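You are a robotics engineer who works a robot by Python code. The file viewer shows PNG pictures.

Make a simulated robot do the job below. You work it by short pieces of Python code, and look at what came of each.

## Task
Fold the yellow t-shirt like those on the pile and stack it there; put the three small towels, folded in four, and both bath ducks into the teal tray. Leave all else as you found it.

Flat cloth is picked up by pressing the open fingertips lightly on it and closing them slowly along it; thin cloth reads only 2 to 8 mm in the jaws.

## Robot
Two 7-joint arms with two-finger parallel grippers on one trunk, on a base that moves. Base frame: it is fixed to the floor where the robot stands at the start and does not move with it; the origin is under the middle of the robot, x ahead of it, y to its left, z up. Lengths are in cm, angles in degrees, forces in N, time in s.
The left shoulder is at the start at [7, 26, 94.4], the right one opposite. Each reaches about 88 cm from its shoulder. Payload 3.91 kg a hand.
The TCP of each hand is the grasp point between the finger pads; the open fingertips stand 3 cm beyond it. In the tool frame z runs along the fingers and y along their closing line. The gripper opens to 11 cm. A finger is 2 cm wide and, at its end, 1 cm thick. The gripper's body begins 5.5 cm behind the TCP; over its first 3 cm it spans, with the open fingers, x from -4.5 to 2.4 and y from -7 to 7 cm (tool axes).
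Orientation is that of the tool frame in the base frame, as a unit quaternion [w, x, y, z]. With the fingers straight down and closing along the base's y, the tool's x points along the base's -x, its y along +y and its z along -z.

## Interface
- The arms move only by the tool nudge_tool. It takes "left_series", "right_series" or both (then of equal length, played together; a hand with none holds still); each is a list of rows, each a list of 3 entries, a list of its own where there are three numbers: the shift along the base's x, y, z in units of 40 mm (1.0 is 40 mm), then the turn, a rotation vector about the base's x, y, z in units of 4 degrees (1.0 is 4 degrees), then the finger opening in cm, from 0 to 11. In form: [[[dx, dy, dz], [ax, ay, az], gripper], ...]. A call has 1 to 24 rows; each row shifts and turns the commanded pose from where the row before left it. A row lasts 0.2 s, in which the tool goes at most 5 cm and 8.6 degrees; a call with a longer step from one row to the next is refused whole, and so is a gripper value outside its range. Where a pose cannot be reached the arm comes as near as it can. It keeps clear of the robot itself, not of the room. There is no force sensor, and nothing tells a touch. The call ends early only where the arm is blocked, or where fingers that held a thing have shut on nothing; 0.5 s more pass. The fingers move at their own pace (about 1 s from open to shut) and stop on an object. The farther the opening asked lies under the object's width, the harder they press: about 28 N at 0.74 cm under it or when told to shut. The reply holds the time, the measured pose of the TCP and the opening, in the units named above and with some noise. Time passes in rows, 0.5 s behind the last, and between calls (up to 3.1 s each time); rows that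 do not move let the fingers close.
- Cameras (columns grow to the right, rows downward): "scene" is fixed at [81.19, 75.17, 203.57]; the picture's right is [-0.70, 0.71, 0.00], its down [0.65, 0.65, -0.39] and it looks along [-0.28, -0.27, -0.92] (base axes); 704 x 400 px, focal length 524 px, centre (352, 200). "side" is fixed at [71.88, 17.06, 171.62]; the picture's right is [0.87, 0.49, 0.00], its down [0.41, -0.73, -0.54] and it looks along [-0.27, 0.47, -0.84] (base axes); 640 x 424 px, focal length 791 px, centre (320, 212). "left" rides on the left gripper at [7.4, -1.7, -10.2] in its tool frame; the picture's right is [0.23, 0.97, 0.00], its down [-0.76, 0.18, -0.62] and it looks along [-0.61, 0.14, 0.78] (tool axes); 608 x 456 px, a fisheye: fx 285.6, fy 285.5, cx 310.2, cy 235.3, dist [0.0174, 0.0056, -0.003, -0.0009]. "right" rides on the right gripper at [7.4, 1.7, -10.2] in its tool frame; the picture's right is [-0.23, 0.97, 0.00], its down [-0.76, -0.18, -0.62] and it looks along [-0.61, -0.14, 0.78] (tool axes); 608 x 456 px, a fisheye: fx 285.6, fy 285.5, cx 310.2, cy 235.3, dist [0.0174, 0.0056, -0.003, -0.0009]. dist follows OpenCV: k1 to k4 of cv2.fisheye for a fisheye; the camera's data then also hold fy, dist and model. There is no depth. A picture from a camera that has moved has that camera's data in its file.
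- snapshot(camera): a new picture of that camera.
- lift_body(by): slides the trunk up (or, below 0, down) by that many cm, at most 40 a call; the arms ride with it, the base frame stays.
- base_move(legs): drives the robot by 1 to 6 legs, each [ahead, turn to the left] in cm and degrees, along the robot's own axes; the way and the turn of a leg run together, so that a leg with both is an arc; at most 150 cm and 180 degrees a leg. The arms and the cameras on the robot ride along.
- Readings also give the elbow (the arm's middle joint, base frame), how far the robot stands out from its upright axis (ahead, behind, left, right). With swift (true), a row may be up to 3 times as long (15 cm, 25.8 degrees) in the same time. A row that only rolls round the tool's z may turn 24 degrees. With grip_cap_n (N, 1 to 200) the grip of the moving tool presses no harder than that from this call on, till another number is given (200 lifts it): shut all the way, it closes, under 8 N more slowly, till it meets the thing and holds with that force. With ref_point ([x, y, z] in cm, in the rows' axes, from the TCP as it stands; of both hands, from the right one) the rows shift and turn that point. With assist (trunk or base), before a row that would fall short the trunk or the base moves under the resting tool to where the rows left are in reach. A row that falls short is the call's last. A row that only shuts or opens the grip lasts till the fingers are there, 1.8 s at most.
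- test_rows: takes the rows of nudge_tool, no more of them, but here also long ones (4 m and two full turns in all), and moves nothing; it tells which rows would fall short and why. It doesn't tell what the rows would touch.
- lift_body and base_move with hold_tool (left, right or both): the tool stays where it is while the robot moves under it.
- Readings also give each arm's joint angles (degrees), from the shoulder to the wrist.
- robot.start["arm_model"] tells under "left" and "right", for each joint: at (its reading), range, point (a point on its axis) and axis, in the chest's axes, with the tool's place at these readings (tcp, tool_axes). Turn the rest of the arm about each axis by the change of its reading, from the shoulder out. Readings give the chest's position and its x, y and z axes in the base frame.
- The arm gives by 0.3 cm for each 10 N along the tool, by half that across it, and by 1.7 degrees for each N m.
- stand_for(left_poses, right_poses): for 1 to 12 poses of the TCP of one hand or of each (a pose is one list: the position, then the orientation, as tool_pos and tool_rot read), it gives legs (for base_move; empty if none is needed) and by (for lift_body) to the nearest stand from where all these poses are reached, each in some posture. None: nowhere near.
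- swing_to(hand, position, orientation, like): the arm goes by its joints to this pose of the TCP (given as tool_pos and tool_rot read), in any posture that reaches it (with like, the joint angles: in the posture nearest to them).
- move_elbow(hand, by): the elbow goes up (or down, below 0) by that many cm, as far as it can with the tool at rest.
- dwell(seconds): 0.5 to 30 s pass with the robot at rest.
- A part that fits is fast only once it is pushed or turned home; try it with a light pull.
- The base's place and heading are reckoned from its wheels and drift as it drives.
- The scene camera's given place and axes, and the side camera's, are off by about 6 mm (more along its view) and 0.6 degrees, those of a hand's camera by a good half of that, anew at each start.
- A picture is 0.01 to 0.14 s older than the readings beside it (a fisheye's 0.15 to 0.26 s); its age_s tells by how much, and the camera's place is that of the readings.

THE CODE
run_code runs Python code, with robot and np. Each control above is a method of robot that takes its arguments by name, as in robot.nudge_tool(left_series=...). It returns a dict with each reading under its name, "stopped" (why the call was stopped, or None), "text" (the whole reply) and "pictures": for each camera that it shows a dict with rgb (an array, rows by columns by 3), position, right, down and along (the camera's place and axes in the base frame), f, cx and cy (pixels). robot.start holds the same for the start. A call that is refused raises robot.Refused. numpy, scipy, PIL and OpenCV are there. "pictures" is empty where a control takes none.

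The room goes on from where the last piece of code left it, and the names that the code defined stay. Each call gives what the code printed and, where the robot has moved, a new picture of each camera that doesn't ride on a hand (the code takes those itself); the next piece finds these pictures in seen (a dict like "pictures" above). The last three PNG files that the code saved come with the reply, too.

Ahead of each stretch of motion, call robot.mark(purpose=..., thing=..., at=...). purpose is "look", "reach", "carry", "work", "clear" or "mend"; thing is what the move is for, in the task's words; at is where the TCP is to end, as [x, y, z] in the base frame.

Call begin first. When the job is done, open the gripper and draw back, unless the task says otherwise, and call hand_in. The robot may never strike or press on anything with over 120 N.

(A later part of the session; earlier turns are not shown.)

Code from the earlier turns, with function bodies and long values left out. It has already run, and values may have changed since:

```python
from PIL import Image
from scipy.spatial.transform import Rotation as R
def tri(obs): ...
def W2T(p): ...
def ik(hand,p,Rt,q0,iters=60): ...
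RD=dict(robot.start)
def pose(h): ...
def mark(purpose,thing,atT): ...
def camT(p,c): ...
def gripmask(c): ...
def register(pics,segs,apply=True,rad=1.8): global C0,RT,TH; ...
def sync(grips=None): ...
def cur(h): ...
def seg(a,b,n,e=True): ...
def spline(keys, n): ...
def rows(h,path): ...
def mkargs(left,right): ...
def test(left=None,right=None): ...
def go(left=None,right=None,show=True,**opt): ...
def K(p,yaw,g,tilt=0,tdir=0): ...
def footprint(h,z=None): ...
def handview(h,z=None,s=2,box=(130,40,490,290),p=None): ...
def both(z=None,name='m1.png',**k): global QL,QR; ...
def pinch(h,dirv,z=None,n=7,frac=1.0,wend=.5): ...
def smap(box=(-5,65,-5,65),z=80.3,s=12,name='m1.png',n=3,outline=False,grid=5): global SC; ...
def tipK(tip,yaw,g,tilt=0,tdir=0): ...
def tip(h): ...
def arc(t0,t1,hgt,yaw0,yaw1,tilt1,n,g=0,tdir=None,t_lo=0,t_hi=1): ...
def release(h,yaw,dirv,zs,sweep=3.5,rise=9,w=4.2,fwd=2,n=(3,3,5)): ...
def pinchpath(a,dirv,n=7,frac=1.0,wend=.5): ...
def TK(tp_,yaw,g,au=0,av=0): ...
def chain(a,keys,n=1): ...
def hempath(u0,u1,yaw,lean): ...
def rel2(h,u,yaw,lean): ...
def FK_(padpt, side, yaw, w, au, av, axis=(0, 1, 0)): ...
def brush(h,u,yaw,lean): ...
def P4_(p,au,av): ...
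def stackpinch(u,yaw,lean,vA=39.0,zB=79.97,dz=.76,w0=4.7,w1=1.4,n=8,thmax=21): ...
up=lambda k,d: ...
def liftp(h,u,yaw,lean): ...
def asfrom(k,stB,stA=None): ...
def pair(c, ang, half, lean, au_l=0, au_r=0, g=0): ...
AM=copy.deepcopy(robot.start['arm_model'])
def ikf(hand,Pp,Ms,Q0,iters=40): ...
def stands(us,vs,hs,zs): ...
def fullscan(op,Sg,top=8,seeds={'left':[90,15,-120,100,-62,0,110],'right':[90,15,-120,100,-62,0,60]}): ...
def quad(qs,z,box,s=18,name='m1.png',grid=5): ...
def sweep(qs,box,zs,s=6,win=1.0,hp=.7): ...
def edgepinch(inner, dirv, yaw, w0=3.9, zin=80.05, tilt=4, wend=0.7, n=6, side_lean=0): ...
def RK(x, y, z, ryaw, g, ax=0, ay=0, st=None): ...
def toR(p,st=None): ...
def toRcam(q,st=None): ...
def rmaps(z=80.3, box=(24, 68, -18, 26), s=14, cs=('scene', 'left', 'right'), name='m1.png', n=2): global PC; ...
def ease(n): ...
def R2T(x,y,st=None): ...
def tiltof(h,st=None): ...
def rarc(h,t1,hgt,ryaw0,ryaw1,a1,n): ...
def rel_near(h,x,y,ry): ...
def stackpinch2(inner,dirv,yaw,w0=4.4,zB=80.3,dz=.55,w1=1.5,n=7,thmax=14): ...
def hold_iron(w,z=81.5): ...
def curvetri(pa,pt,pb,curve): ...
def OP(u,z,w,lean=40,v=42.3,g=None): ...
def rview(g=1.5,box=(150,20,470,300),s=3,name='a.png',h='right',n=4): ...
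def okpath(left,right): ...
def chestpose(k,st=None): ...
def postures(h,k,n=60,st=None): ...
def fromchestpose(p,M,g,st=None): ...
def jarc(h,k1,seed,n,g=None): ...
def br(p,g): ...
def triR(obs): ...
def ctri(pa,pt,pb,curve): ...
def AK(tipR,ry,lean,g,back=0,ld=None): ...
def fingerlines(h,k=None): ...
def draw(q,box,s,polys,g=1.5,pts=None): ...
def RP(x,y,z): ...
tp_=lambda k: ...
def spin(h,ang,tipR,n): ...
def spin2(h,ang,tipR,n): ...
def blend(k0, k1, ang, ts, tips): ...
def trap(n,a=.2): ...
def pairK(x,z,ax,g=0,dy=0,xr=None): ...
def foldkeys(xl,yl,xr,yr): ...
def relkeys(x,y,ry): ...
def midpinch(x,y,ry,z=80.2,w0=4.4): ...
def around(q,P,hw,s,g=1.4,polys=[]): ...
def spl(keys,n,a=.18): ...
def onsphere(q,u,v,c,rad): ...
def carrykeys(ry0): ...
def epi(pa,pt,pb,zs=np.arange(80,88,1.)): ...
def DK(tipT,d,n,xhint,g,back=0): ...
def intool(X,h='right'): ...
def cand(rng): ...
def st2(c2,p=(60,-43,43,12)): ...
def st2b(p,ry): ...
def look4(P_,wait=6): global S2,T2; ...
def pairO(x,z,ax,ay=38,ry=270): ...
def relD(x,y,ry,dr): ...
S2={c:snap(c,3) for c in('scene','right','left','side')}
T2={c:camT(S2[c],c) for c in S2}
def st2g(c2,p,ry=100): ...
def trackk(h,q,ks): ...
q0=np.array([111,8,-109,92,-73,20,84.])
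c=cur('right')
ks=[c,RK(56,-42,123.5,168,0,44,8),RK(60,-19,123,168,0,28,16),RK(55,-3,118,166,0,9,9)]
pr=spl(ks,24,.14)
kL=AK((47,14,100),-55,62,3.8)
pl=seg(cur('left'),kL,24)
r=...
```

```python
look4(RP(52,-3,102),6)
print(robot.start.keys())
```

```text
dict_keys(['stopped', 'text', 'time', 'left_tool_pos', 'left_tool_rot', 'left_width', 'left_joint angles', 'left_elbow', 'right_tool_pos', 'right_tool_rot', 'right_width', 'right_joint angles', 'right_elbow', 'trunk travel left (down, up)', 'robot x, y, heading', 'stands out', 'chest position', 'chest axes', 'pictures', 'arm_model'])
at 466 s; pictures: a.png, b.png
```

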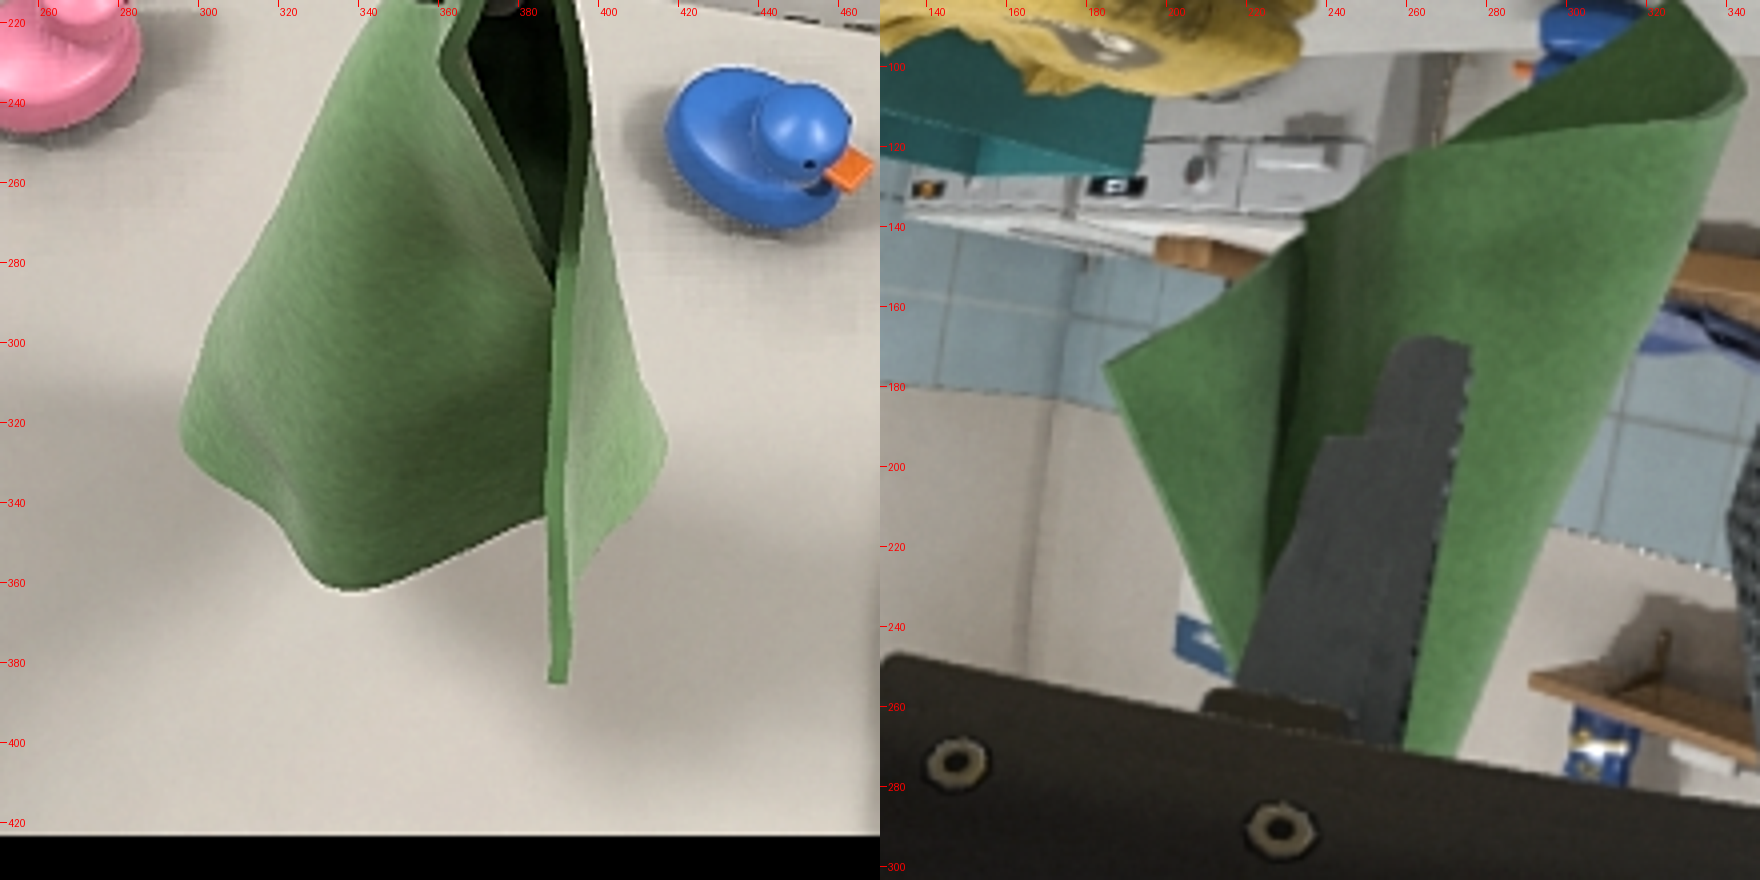

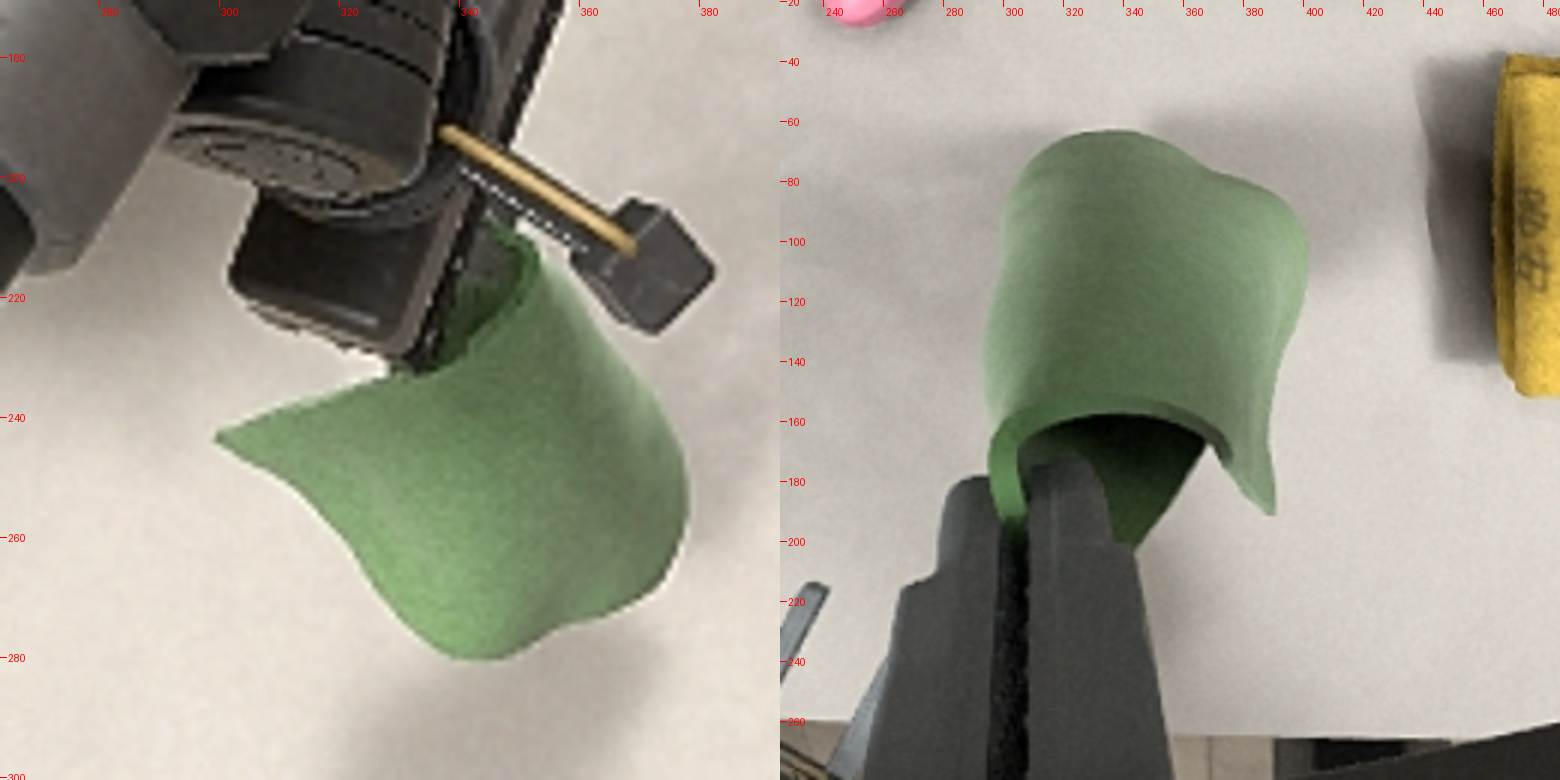

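```python
print(triR([(T2['side'],390,385),(T2['scene'],299,243),(T2['left'],184,175),(T2['right'],390,191)]))
print(triR([(T2['side'],390,385),(T2['left'],184,175)]))
print(RD['right_joint angles'],RD['left_joint angles'])
print(AM['right']['range'],AM['left']['range'])
c=cur('right');print(c[1].round(2))
Rz=lambda a:R.from_euler('z',a,degrees=True).as_matrix()
print((Rz(-108.9)@c[1]).round(2))
Image.fromarray(S2['left']['rgb']).resize((1216,912)).save('a.png');Image.fromarray(S2['scene']['rgb']).resize((1408,800)).save('b.png')
```

```text
(array([ 45.9,  -4.8, 100.8]), [0.21, 0.14, 0.17, 0.21])
(array([ 45.9,  -4.9, 100.8]), [0.18, 0.18])
[119.6, 9.9, -102.8, 93.7, -70.1, 20.1, 11.2] [70.6, 60.3, -108.3, 130.3, 1.4, -22.1, 67.3]
[[-66.0, 170.0], [-23.0, 147.0], [-147.0, 147.0], [2.0, 144.0], [-84.0, 84.0], [-115.0, 115.0], [-172.0, 172.0]] [[-66.0, 170.0], [-23.0, 147.0], [-147.0, 147.0], [2.0, 144.0], [-84.0, 84.0], [-115.0, 115.0], [-172.0, 172.0]]
[[-0.07  0.98 -0.2 ]
 [ 0.99  0.1   0.1 ]
 [ 0.11 -0.19 -0.98]]
[[ 0.96 -0.23  0.16]
 [-0.25 -0.96  0.16]
 [ 0.11 -0.19 -0.98]]
at 466 s; pictures: a.png, b.png
```

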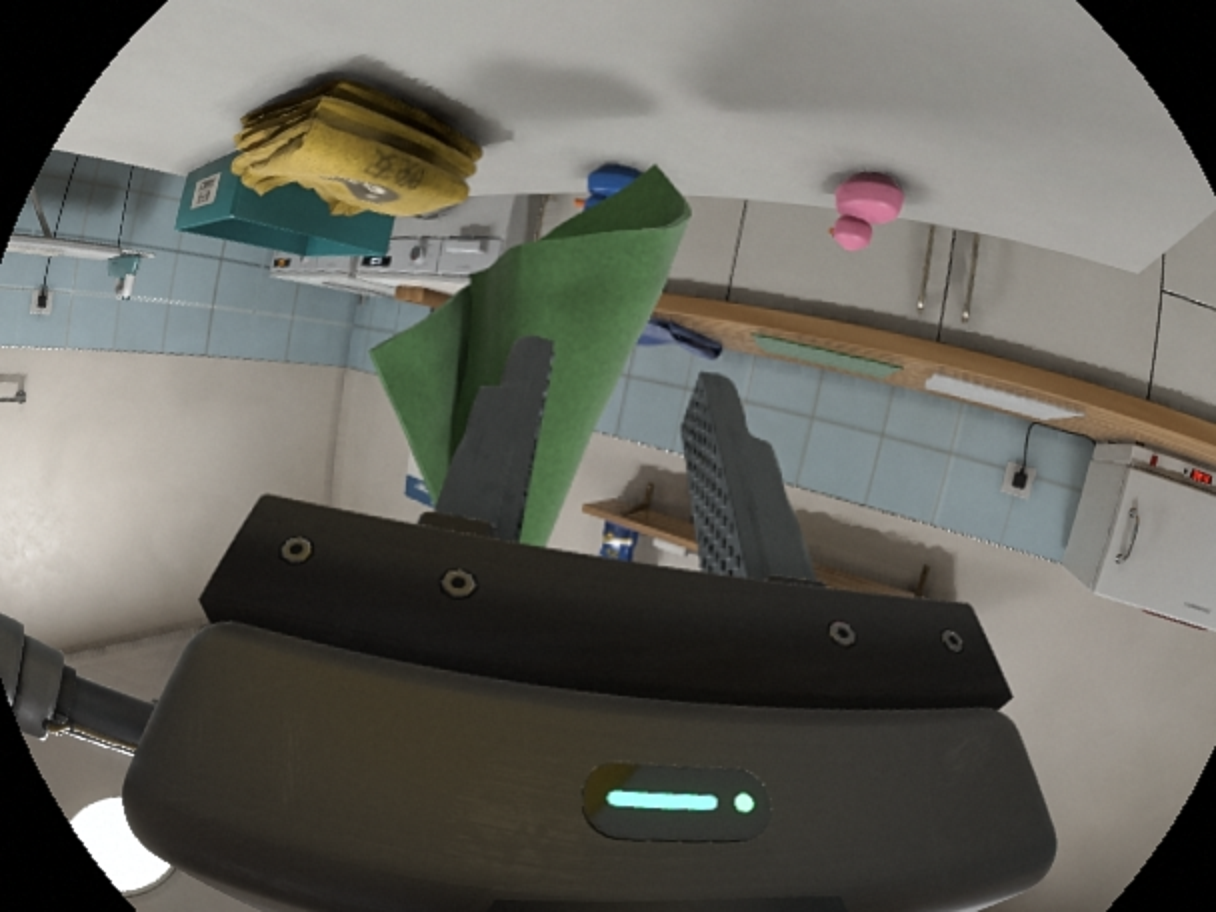

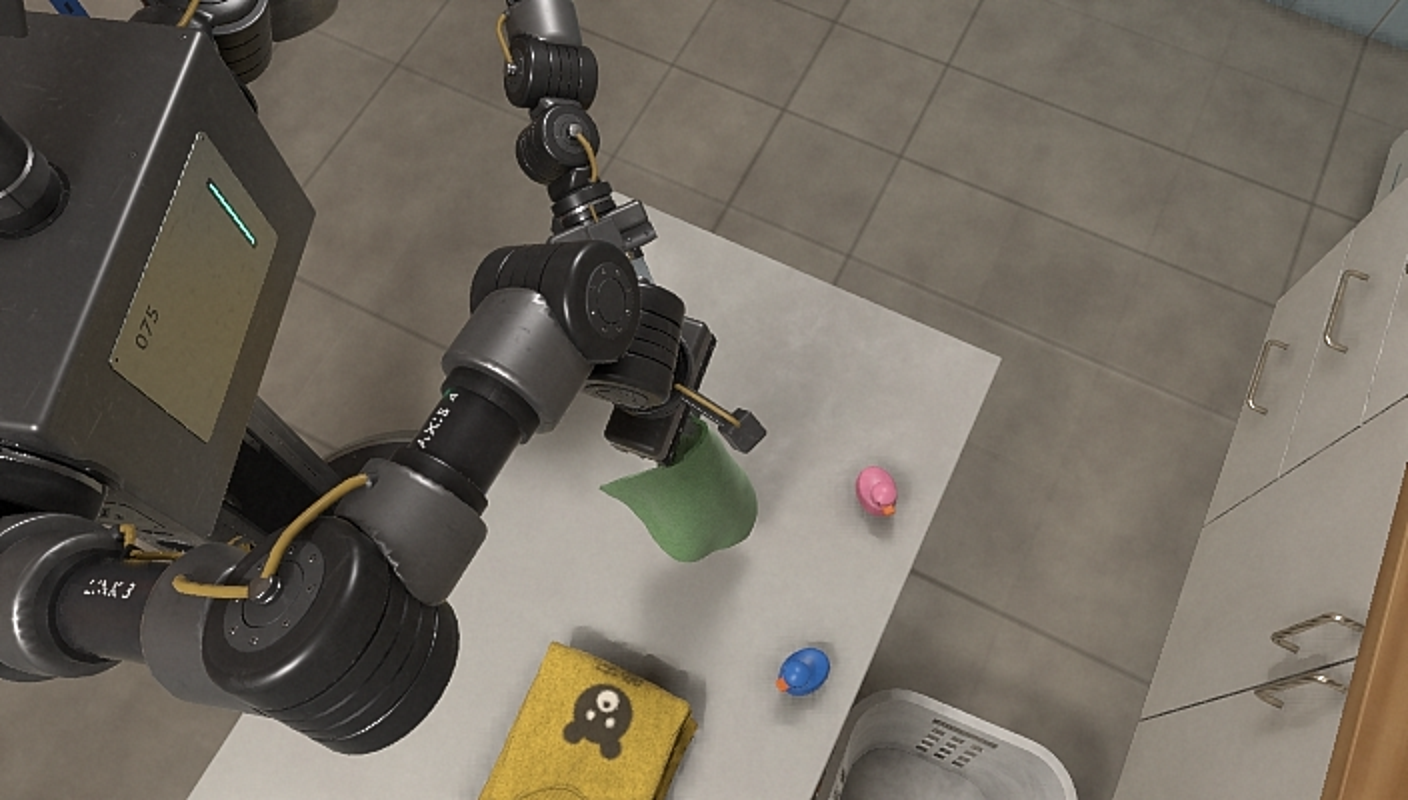

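```python
print(np.round(AM['right']['point'],1));print(np.round(AM['right']['axis'],2));print(AM['right']['at'])
print(toR(W2T(RD['right_elbow'])),RD['chest position'],RD['trunk travel left (down, up)'])
q0=np.array(RD['right_joint angles'])
def fam(k,h='right'):
    # all arm solutions over j3, with wrist angles unbounded
    p,M=chestpose(k);out=[]
    old=AM[h]['range'];
    for j3 in range(-145,-20,15):
        AM[h]['range']=[old[0],old[1],[j3-2.01,j3+2.01],old[3],[-400,400],old[5],[-900,900]]
        q,e=ik(h,p,M,[100,20,j3,90,-60,30,60],120)
        if e<.1:
            if q[5]<0: q[4]+=180;q[5]*=-1;q[6]-=180
            s=q[4]+q[6];q[4]=(q[4]+180)%360-180;q[6]=(s-q[4]+100)%360-100
            out.append(q.round().astype(int).tolist())
    AM[h]['range']=old;return out
for tp in[(50,-8,108),(60,-2,89),(48,-8,81.4)]:
    for ax,ay in[(0,0),(20,0),(0,20),(20,20),(-15,0)]:
        print(tp,ax,ay,[(q[2],q[4],q[5],q[6]) for q in fam(RK(*tp,20,0,ax,ay))])
```

```text
[[  7.  -18.8   0. ]
 [  7.  -26.    0. ]
 [ 12.  -25.1  10.1]
 [ 23.8 -19.8  33.5]
 [ 24.7   3.5  31.6]
 [ 31.    6.2  27.9]
 [ 31.    6.2  22.4]]
[[ 0.   -1.   -0.  ]
 [ 0.9   0.   -0.44]
 [ 0.44  0.08  0.89]
 [-0.9   0.07  0.44]
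 [ 0.44  0.19  0.88]
 [-0.39  0.92  0.  ]
 [ 0.    0.   -1.  ]]
[153.66, -4.8, -94.07, 95.97, -65.43, 61.19, -157.07]
[ 40.23081869 -29.54303349 148.        ] [89.44, 2.53, 129.92] [-80.9, 13.1]
(50, -8, 108) 0 0 [(-145, -26, 29, 174), (-130, -47, 26, 167), (-115, -65, 21, 162), (-100, -81, 15, 158), (-85, -96, 8, 155), (-70, 70, 0, -26), (-55, 56, 9, -24), (-40, 40, 19, -20), (-25, 22, 27, -11)]
(50, -8, 108) 20 0 [(-145, -27, 1, 184), (-130, 133, 1, 1), (-115, 115, 4, -2), (-100, 98, 7, -4), (-85, 82, 10, -5), (-70, 66, 15, -5), (-55, 48, 19, -4), (-40, 28, 24, 0), (-25, 5, 26, 7)]
(50, -8, 108) 0 20 [(-145, -15, 20, 168), (-130, -33, 19, 163), (-115, -48, 16, 159), (-100, -62, 13, 156), (-85, -76, 9, 153), (-70, -89, 5, 151), (-55, 77, 1, -31), (-40, 63, 8, -30), (-25, 47, 16, -28)]
(50, -8, 108) 20 20 [(-145, 163, 11, -9), (-130, 146, 12, -11), (-115, 131, 13, -13), (-100, 117, 14, -14), (-85, 104, 15, -15), (-70, 91, 17, -16), (-55, 76, 19, -16), (-40, 60, 21, -16), (-25, 41, 24, -14)]
(50, -8, 108) -15 0 [(-145, -30, 49, 167), (-130, -53, 45, 156), (-115, -73, 38, 147), (-100, -89, 29, 142), (-85, -102, 18, 139), (-70, -114, 7, 138), (-55, 55, 6, -40), (-40, 43, 18, -35), (-25, 29, 30, -26)]
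(60, -2, 89) 0 0 [(-145, -39, 30, 156), (-130, -56, 23, 143), (-115, -69, 13, 131), (-100, -78, 0, 122), (-85, 96, 13, -65), (-70, 92, 28, -71), (-55, 90, 43, -77), (-40, 89, 58, -82), (-25, 89, 73, -86)]
(60, -2, 89) 20 0 [(-145, 143, 2, -12), (-130, 130, 9, -22), (-115, 119, 17, -31), (-100, 109, 26, -39), (-85, 101, 37, -46), (-70, 94, 48, -52), (-55, 87, 60, -58), (-40, 81, 73, -64), (-25, 76, 86, -70)]
(60, -2, 89) 0 20 [(-145, -16, 24, 158), (-130, -32, 20, 146), (-115, -47, 15, 136), (-100, -59, 8, 126), (-85, 111, 2, -62), (-70, 103, 12, -69), (-55, 96, 24, -75), (-40, 91, 38, -81), (-25, 87, 51, -86)]
(60, -2, 89) 20 20 [(-145, 165, 10, -22), (-130, 153, 13, -31), (-115, 142, 17, -40), (-100, 132, 22, -48), (-85, 123, 28, -55), (-70, 115, 35, -63), (-55, 107, 43, -70), (-40, 101, 52, -78), (-25, 95, 62, -86)]
(60, -2, 89) -15 0 []
(48, -8, 81.4) 0 0 [(-145, -35, 3, 165), (-130, 130, 2, -23), (-115, 117, 9, -30), (-100, 105, 17, -36), (-85, 94, 26, -41), (-70, 84, 36, -45), (-55, 73, 47, -47), (-40, 61, 59, -46), (-25, 43, 73, -38)]
(48, -8, 81.4) 20 0 [(-145, 139, 28, -4), (-130, 126, 33, -12), (-115, 114, 39, -19), (-100, 103, 45, -25), (-85, 93, 52, -30), (-70, 82, 59, -34), (-55, 69, 68, -35), (-40, 47, 78, -28)]
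(48, -8, 81.4) 0 20 [(-145, 164, 1, -28), (-130, 150, 3, -35), (-115, 138, 7, -42), (-100, 127, 11, -48), (-85, 116, 16, -53), (-70, 106, 23, -58), (-55, 96, 30, -63), (-40, 86, 39, -67), (-25, 74, 49, -69)]
(48, -8, 81.4) 20 20 [(-145, 168, 34, -33), (-130, 157, 35, -40), (-115, 147, 37, -47), (-100, 138, 40, -53), (-85, 130, 43, -59), (-70, 122, 46, -65), (-55, 114, 50, -71), (-40, 105, 55, -78), (-25, 96, 62, -84)]
(48, -8, 81.4) -15 0 [(-145, -37, 27, 157), (-130, -54, 21, 146), (-115, -68, 12, 138), (-100, -80, 2, 130), (-85, 91, 10, -55), (-70, 83, 23, -59), (-55, 75, 37, -61), (-40, 68, 52, -62), (-25, 61, 67, -62)]
at 466 s; pictures: none, as the robot has not moved
```

```python
for pt in[(313,238),(325,234)]: print('top',ctri(T2['scene'],pt,T2['left'],[(184,175),(200,213),(218,252)]))
for pt in[(308,249),(314,253),(322,262)]: print('low',ctri(T2['scene'],pt,T2['left'],[(184,175),(208,161),(235,140),(245,133),(255,123)]))
def frame(phi,CR,L=23.1):
    e=np.array([np.cos(np.radians(phi)),np.sin(np.radians(phi))]);d=np.array([e[1],-e[0]]);return e,d,np.array(CR,float),np.array(CR,float)+L*e
def LK(P,s,z,ry,ld,le,g,e,d):
    p=P+s*d;l=ld*d+le*e;return RK(p[0],p[1],z,ry,g,l[0],l[1])
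def dense(ks,m=2):
    out=[]
    for a,b in zip(ks[:-1],ks[1:]): out+=spl([a,b],m,.5)
    return out
kr1=spin2('right',-44,(55,-3,118),2)
kl1=AK((49,0.2,101.1),-47,65,3.4)
for phi,CR in[(123,(47,-7)),(130,(48,-6)),(118,(47,-7))]:
    e,d,PR,PL=frame(phi,CR)
    prof=[(-3.5,107,0,0,24),(1.2,101.8,-6,0,15),(7,96,-10,0,5),(13.5,90.3,-8,0,0),(16.5,88.5,-4,0,-8),(12.3,89,6,4,-8),(6.5,86.6,15,8,-10),(2.3,81.4,25,10,-15)]
    pr=kr1+[RK(52,-5,114,72,0,5,5)]+[LK(PR,s,z,ry,ld,le,0,e,d) for s,z,ld,le,ry in prof]
    pl=[AK((45,4,103),-47,65,3.4),kl1,AK((41,7,104),-52,33,3.4)]+[LK(PL,s,z,phi-180,ld,0,3.4,e,d) for s,z,ld,le,ry in prof]
    print(phi,CR);test(pl,pr)
    print([np.round(q[[2,4,5,6]]).astype(int).tolist() for q,_ in trackk('right',q0,pr)])
```

```text
top (array([ 49.2,  -5.1, 106. ]), 0.0, array([205., 224.]))
top (array([ 51.6,  -5.2, 109.5]), 0.17, array([218., 252.]))
low (array([47.7, -5.5, 99.4]), 0.01, array([201., 165.]))
low (array([49. , -5.9, 98.5]), 0.0, array([211., 158.]))
low (array([50.8, -7.3, 97. ]), 0.01, array([223., 149.]))
123 (47, -7)
left_series 11 max step 10.8 cm 33.4 deg
right_series 11 max step 11.0 cm 51.3 deg
every row is in reach
[[-107, -69, 20, 35], [-112, -68, 22, 58], [-109, -66, 22, 110], [-110, -66, 15, 169], [-116, -66, 20, 168], [-122, -69, 26, 163], [-136, -65, 38, 155], [-141, -54, 38, 170], [-110, -63, 3, 169], [-96, -62, -19, 170], [-94, -46, -33, 161]]
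130 (48, -6)
left_series 11 max step 10.8 cm 33.1 deg
right_series 11 max step 9.9 cm 51.3 deg
left hand would fall short: row 11 (row 11: joint 5, 7 at its end (1 is at the shoulder); short by 2.4 cm and 4.0 degrees; the last pose is in reach with the trunk moved by -5.0 cm; with assist the robot looks for a place from which the rows are in reach)
right hand would fall short: row 7, 8 (row 7: joint 2 at its end (1 is at the shoulder); short by 1.0 cm and 1.0 degrees; another posture of the arm reaches the last pose; with assist the robot looks for a place from which the rows are in reach)
[[-107, -69, 20, 35], [-112, -68, 22, 58], [-109, -66, 22, 110], [-111, -67, 16, 167], [-117, -67, 21, 166], [-122, -70, 27, 162], [-135, -62, 35, 160], [-136, -55, 32, 170], [-111, -62, 6, 168], [-98, -60, -14, 169], [-96, -46, -27, 162]]
118 (47, -7)
left_series 11 max step 10.8 cm 34.4 deg
right_series 11 max step 11.0 cm 51.3 deg
every row is in reach
[[-107, -69, 20, 35], [-112, -68, 22, 58], [-109, -66, 22, 110], [-110, -66, 15, 170], [-116, -66, 20, 167], [-122, -68, 27, 162], [-135, -67, 38, 151], [-145, -52, 42, 170], [-111, -62, 3, 168], [-96, -63, -20, 170], [-95, -47, -36, 162]]
at 466 s; pictures: scene, side
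```

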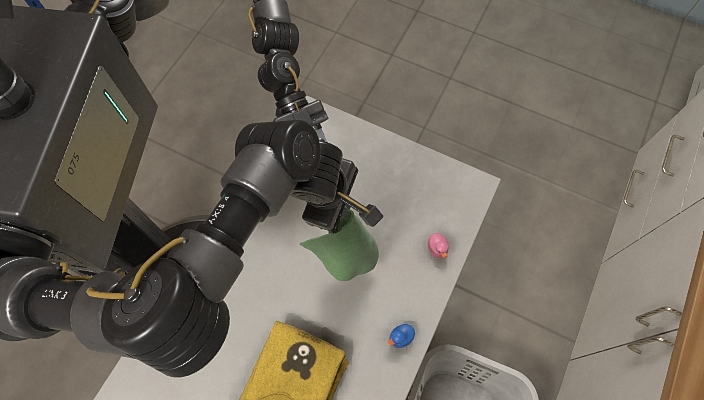

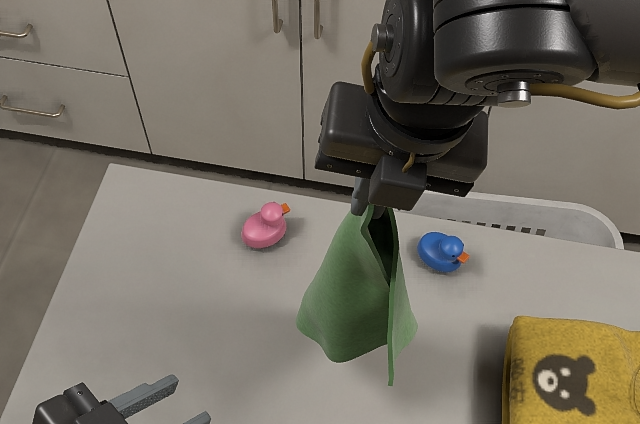

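```python
ang=-38
rel=Rz(ang)@np.array([-9.1,-1.8,-17.2]);cor=np.array([55,-3,118])+rel;wd=-15+ang
tipG=cor+[2.5*np.cos(np.radians(wd)),2.5*np.sin(np.radians(wd)),-.27];print(cor,tipG)
kpre=AK(tipG,wd,55,3.4,7.5)
pr=spin2('right',ang,(55,-3,118),12);pl=spl([cur('left'),kpre],12,.25)
test(pl,pr)
ok=okpath(pl+[AK(tipG,wd,55,3.4)],pr);print(ok)
if ok=='OK':
    mark('reach','free corner of the green towel',kpre[0]);go(pl,pr)
    look4(RP(*cor),14)
```

```text
[ 46.72091149   1.18410007 100.8       ] [ 48.22544904  -0.81248871 100.53      ]
left_series 12 max step 1.2 cm 0.8 deg
right_series 12 max step 0.0 cm 3.6 deg
every row is in reach
OK
left [ 34.83  21.9  106.49] yaw 55.4 z [ 0.46  0.68 -0.57] w 3.56 [88, 38, -112, 140, -18, -48, 102]
right [ 40.    35.43 121.03] yaw -123.8 z [-0.09  0.19 -0.98] w 0.26 [125, 4, -110, 94, -69, 21, 53]
t 468.6 base [ 54.7 -16.9] 108.9 chest z 129.89 out [59.0, 28.0, 55.0, 33.0] stopped None
   left meas-cmd [-0.13  0.06 -0.06] rot [ 0.1  0.3 -0.1]
   right meas-cmd [ 0.05 -0.06  0.1 ] rot [-0.2 -0.1 -0.2]
at 470 s; pictures: scene, side, a.png, b.png
```

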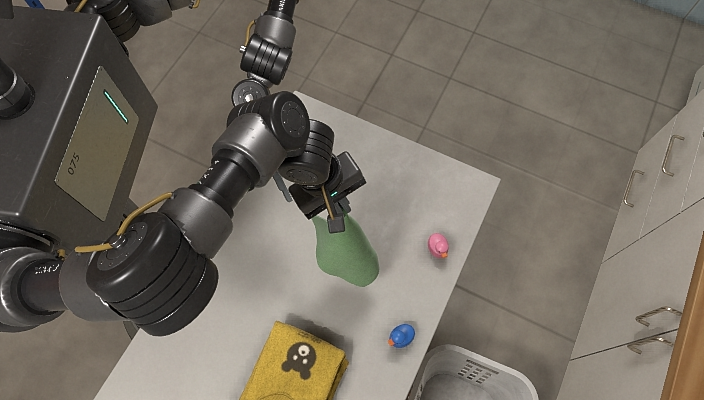

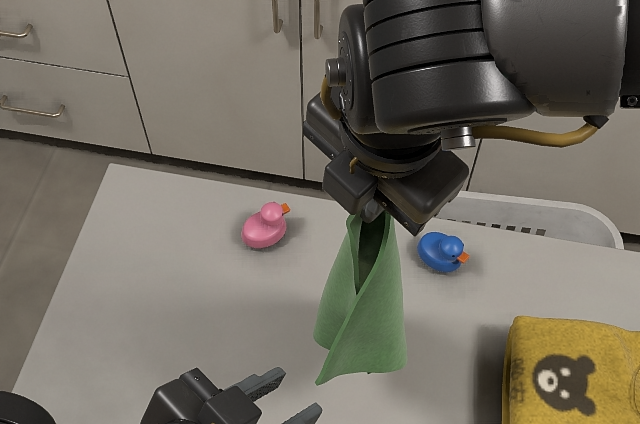

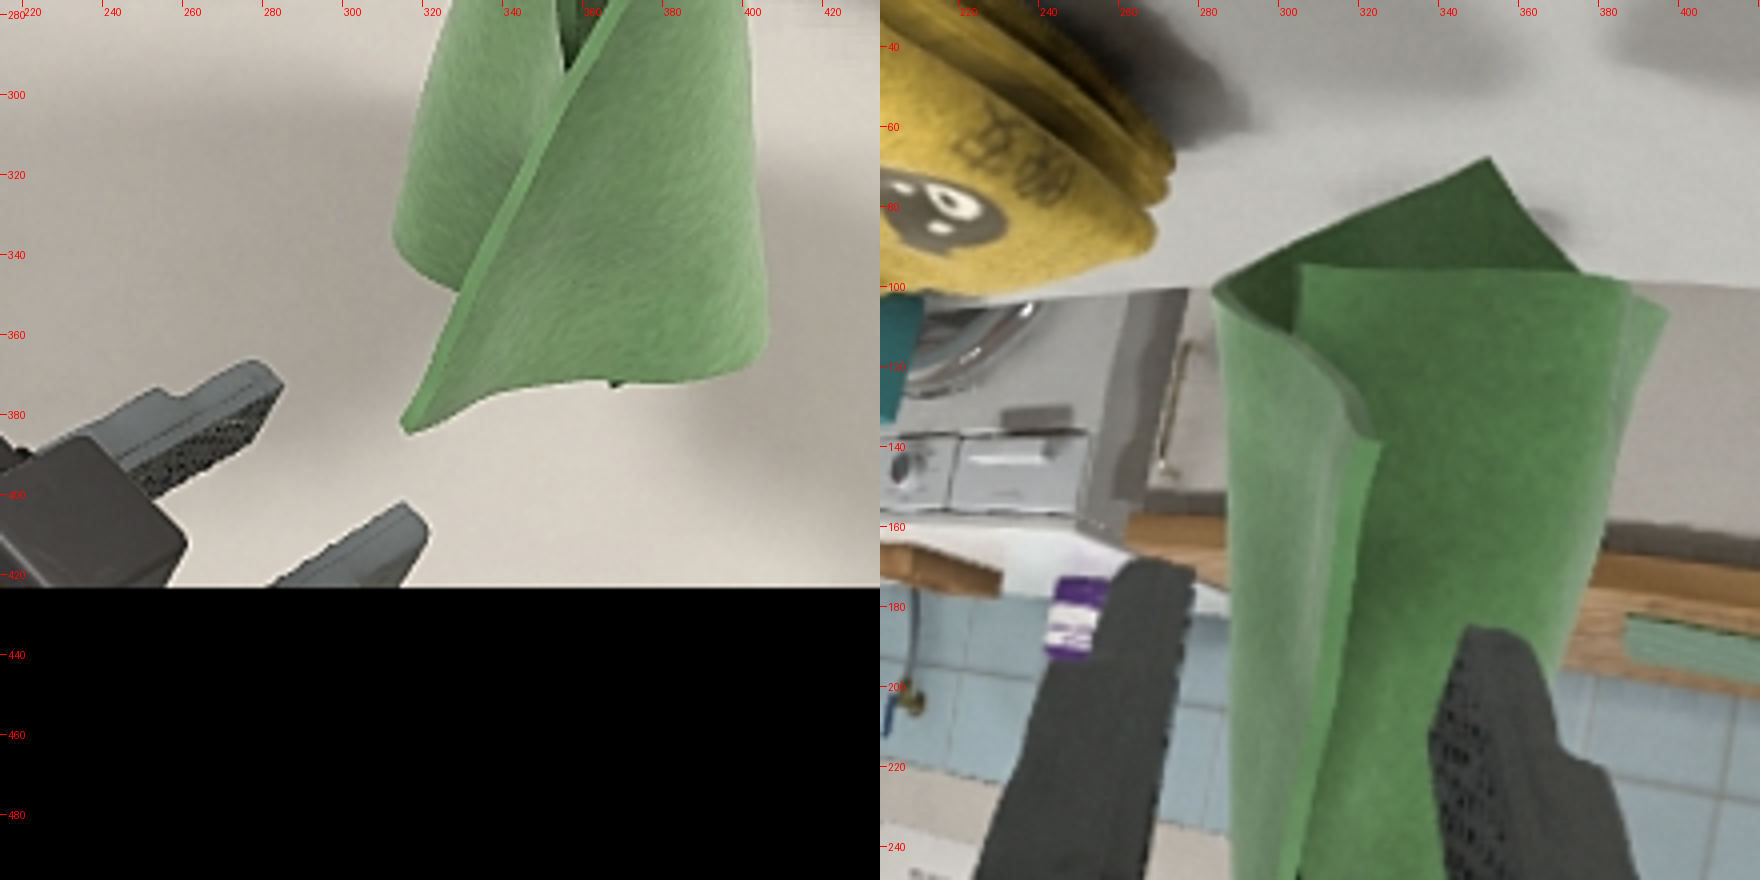

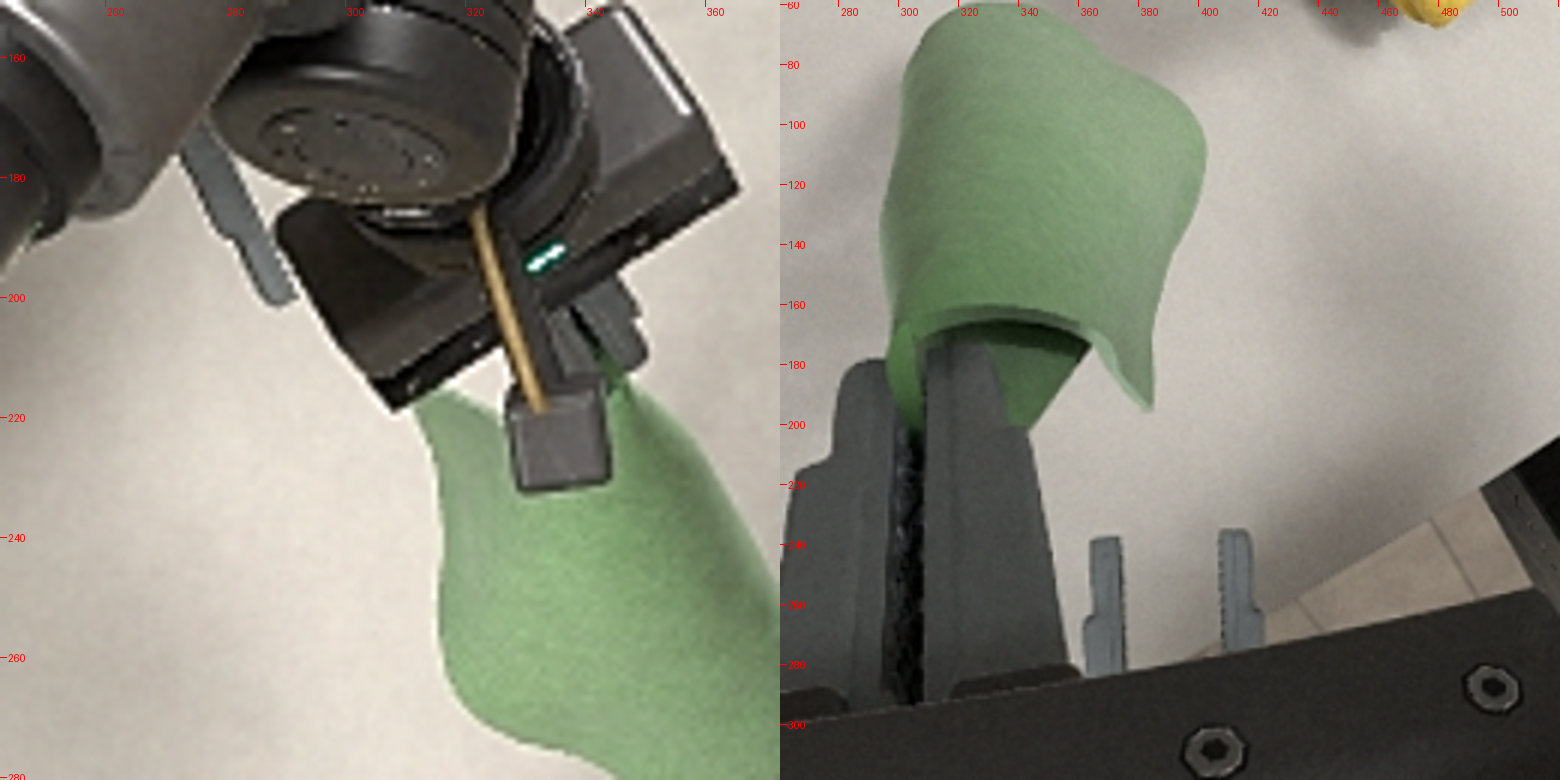

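```python
X,e_=tri([(T2['side'],317,383),(T2['left'],323,139),(T2['right'],384,195)]);print(toR(X).round(2),e_,intool(X,'left'))
print(ctri(T2['side'],(338,375),T2['left'],[(323,139),(318,126),(310,115),(295,106),(285,101)]),ctri(T2['side'],(336,342),T2['left'],[(323,139),(316,175),(305,240)]))
look4(RP(*cor),10)
```

```text
[ 47.13   2.03 100.82] [0.13, 0.16, 0.18] [1.38 0.67 7.92]
(array([48.4, -0.3, 99. ]), 0.0, array([318., 126.])) (array([ 48.9,   0. , 105.9]), 0.0, array([309., 215.]))
at 470 s; pictures: a.png, b.png
```

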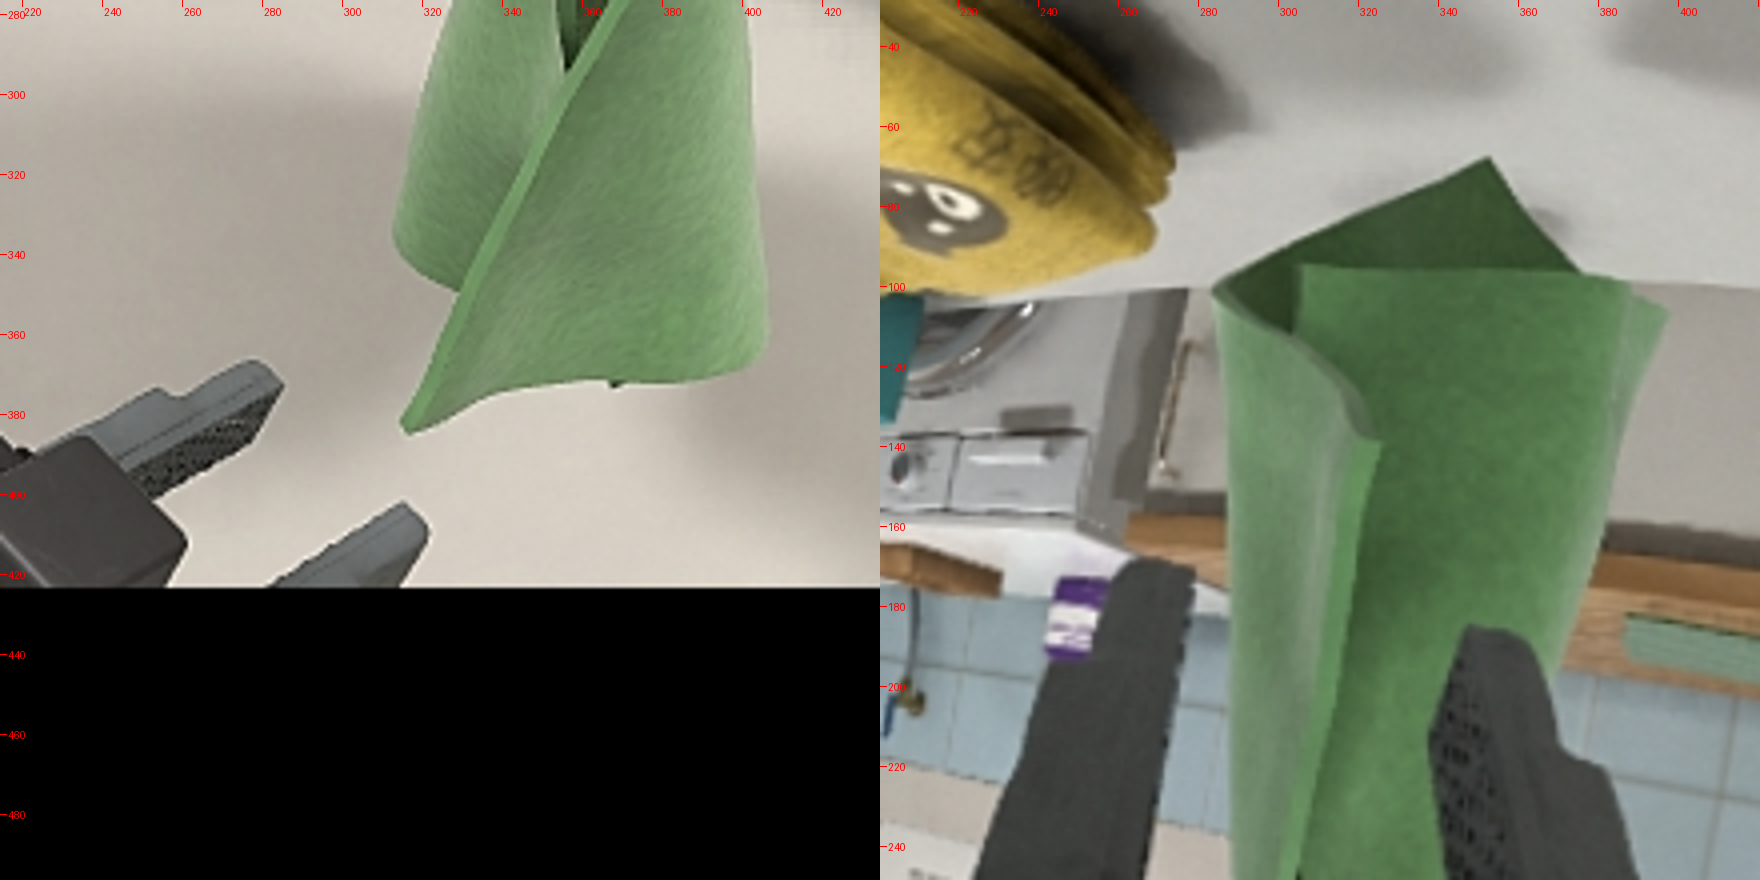

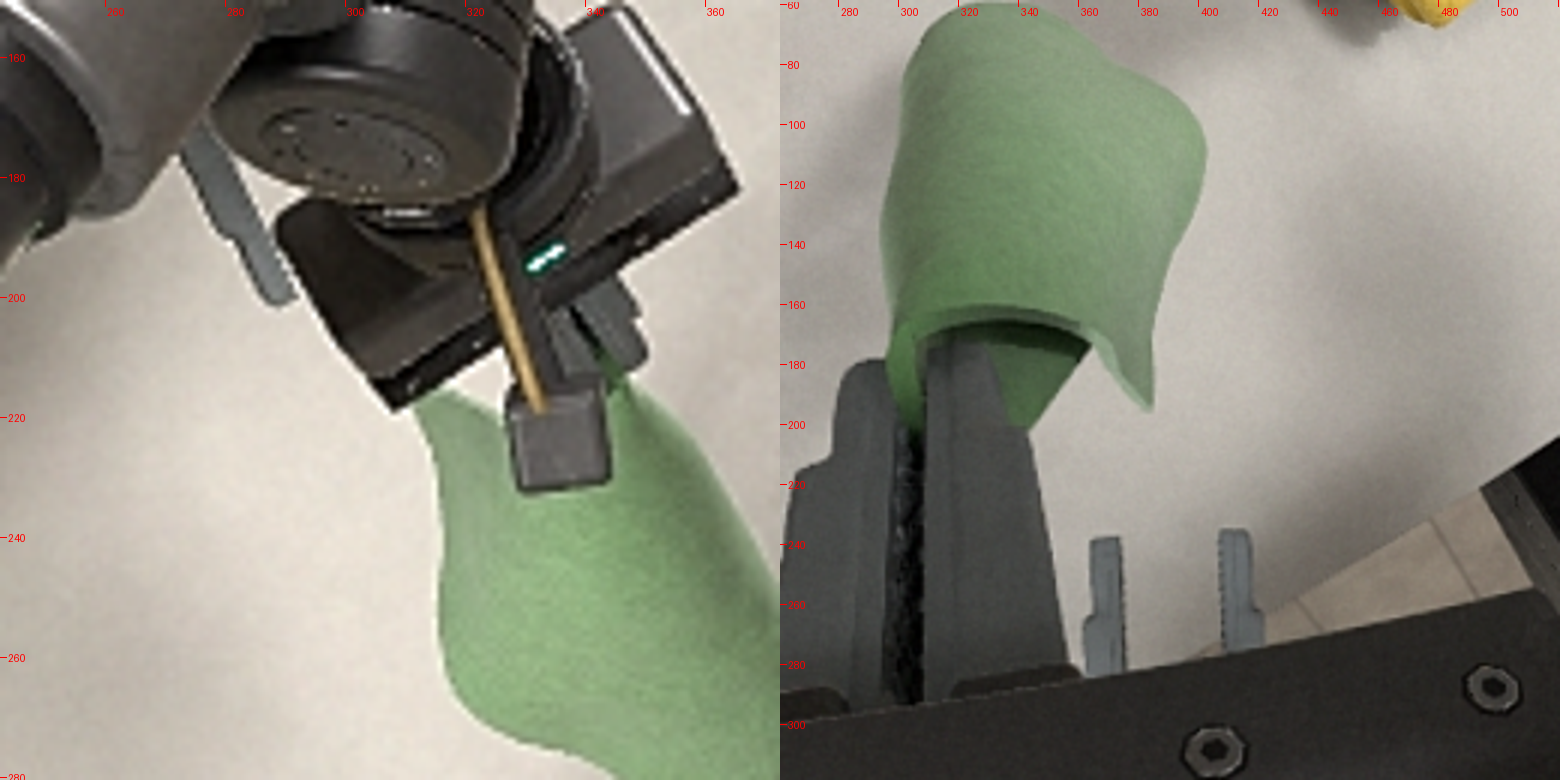

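```python
pL,ML=pose('left')[:2];c=cur('left')
kG=(c[0]+ML@np.array([.18,.5,7.12]),c[1],3.4)
pl=spl([c,kG],7,.3)+[(kG[0],kG[1],0)]
print(okpath(pl,None))
mark('reach','free corner of the green towel',kG[0]);go(pl,None)
look4(X,2)
```

```text
OK
left [ 37.61  26.91 102.28] yaw 56.0 z [ 0.46  0.67 -0.58] w 0.3 [82, 31, -111, 127, -14, -45, 96]
right [ 40.    35.44 121.  ] yaw -123.8 z [-0.09  0.19 -0.98] w 0.26 [125, 4, -110, 94, -69, 21, 52]
t 472.1 base [ 54.7 -16.9] 108.9 chest z 129.91 out [59.0, 28.0, 51.0, 33.0] stopped None
   left meas-cmd [-0.14  0.05 -0.04] rot [-0.4  0.1 -0.1]
at 472 s; pictures: scene, side, a.png, b.png
```

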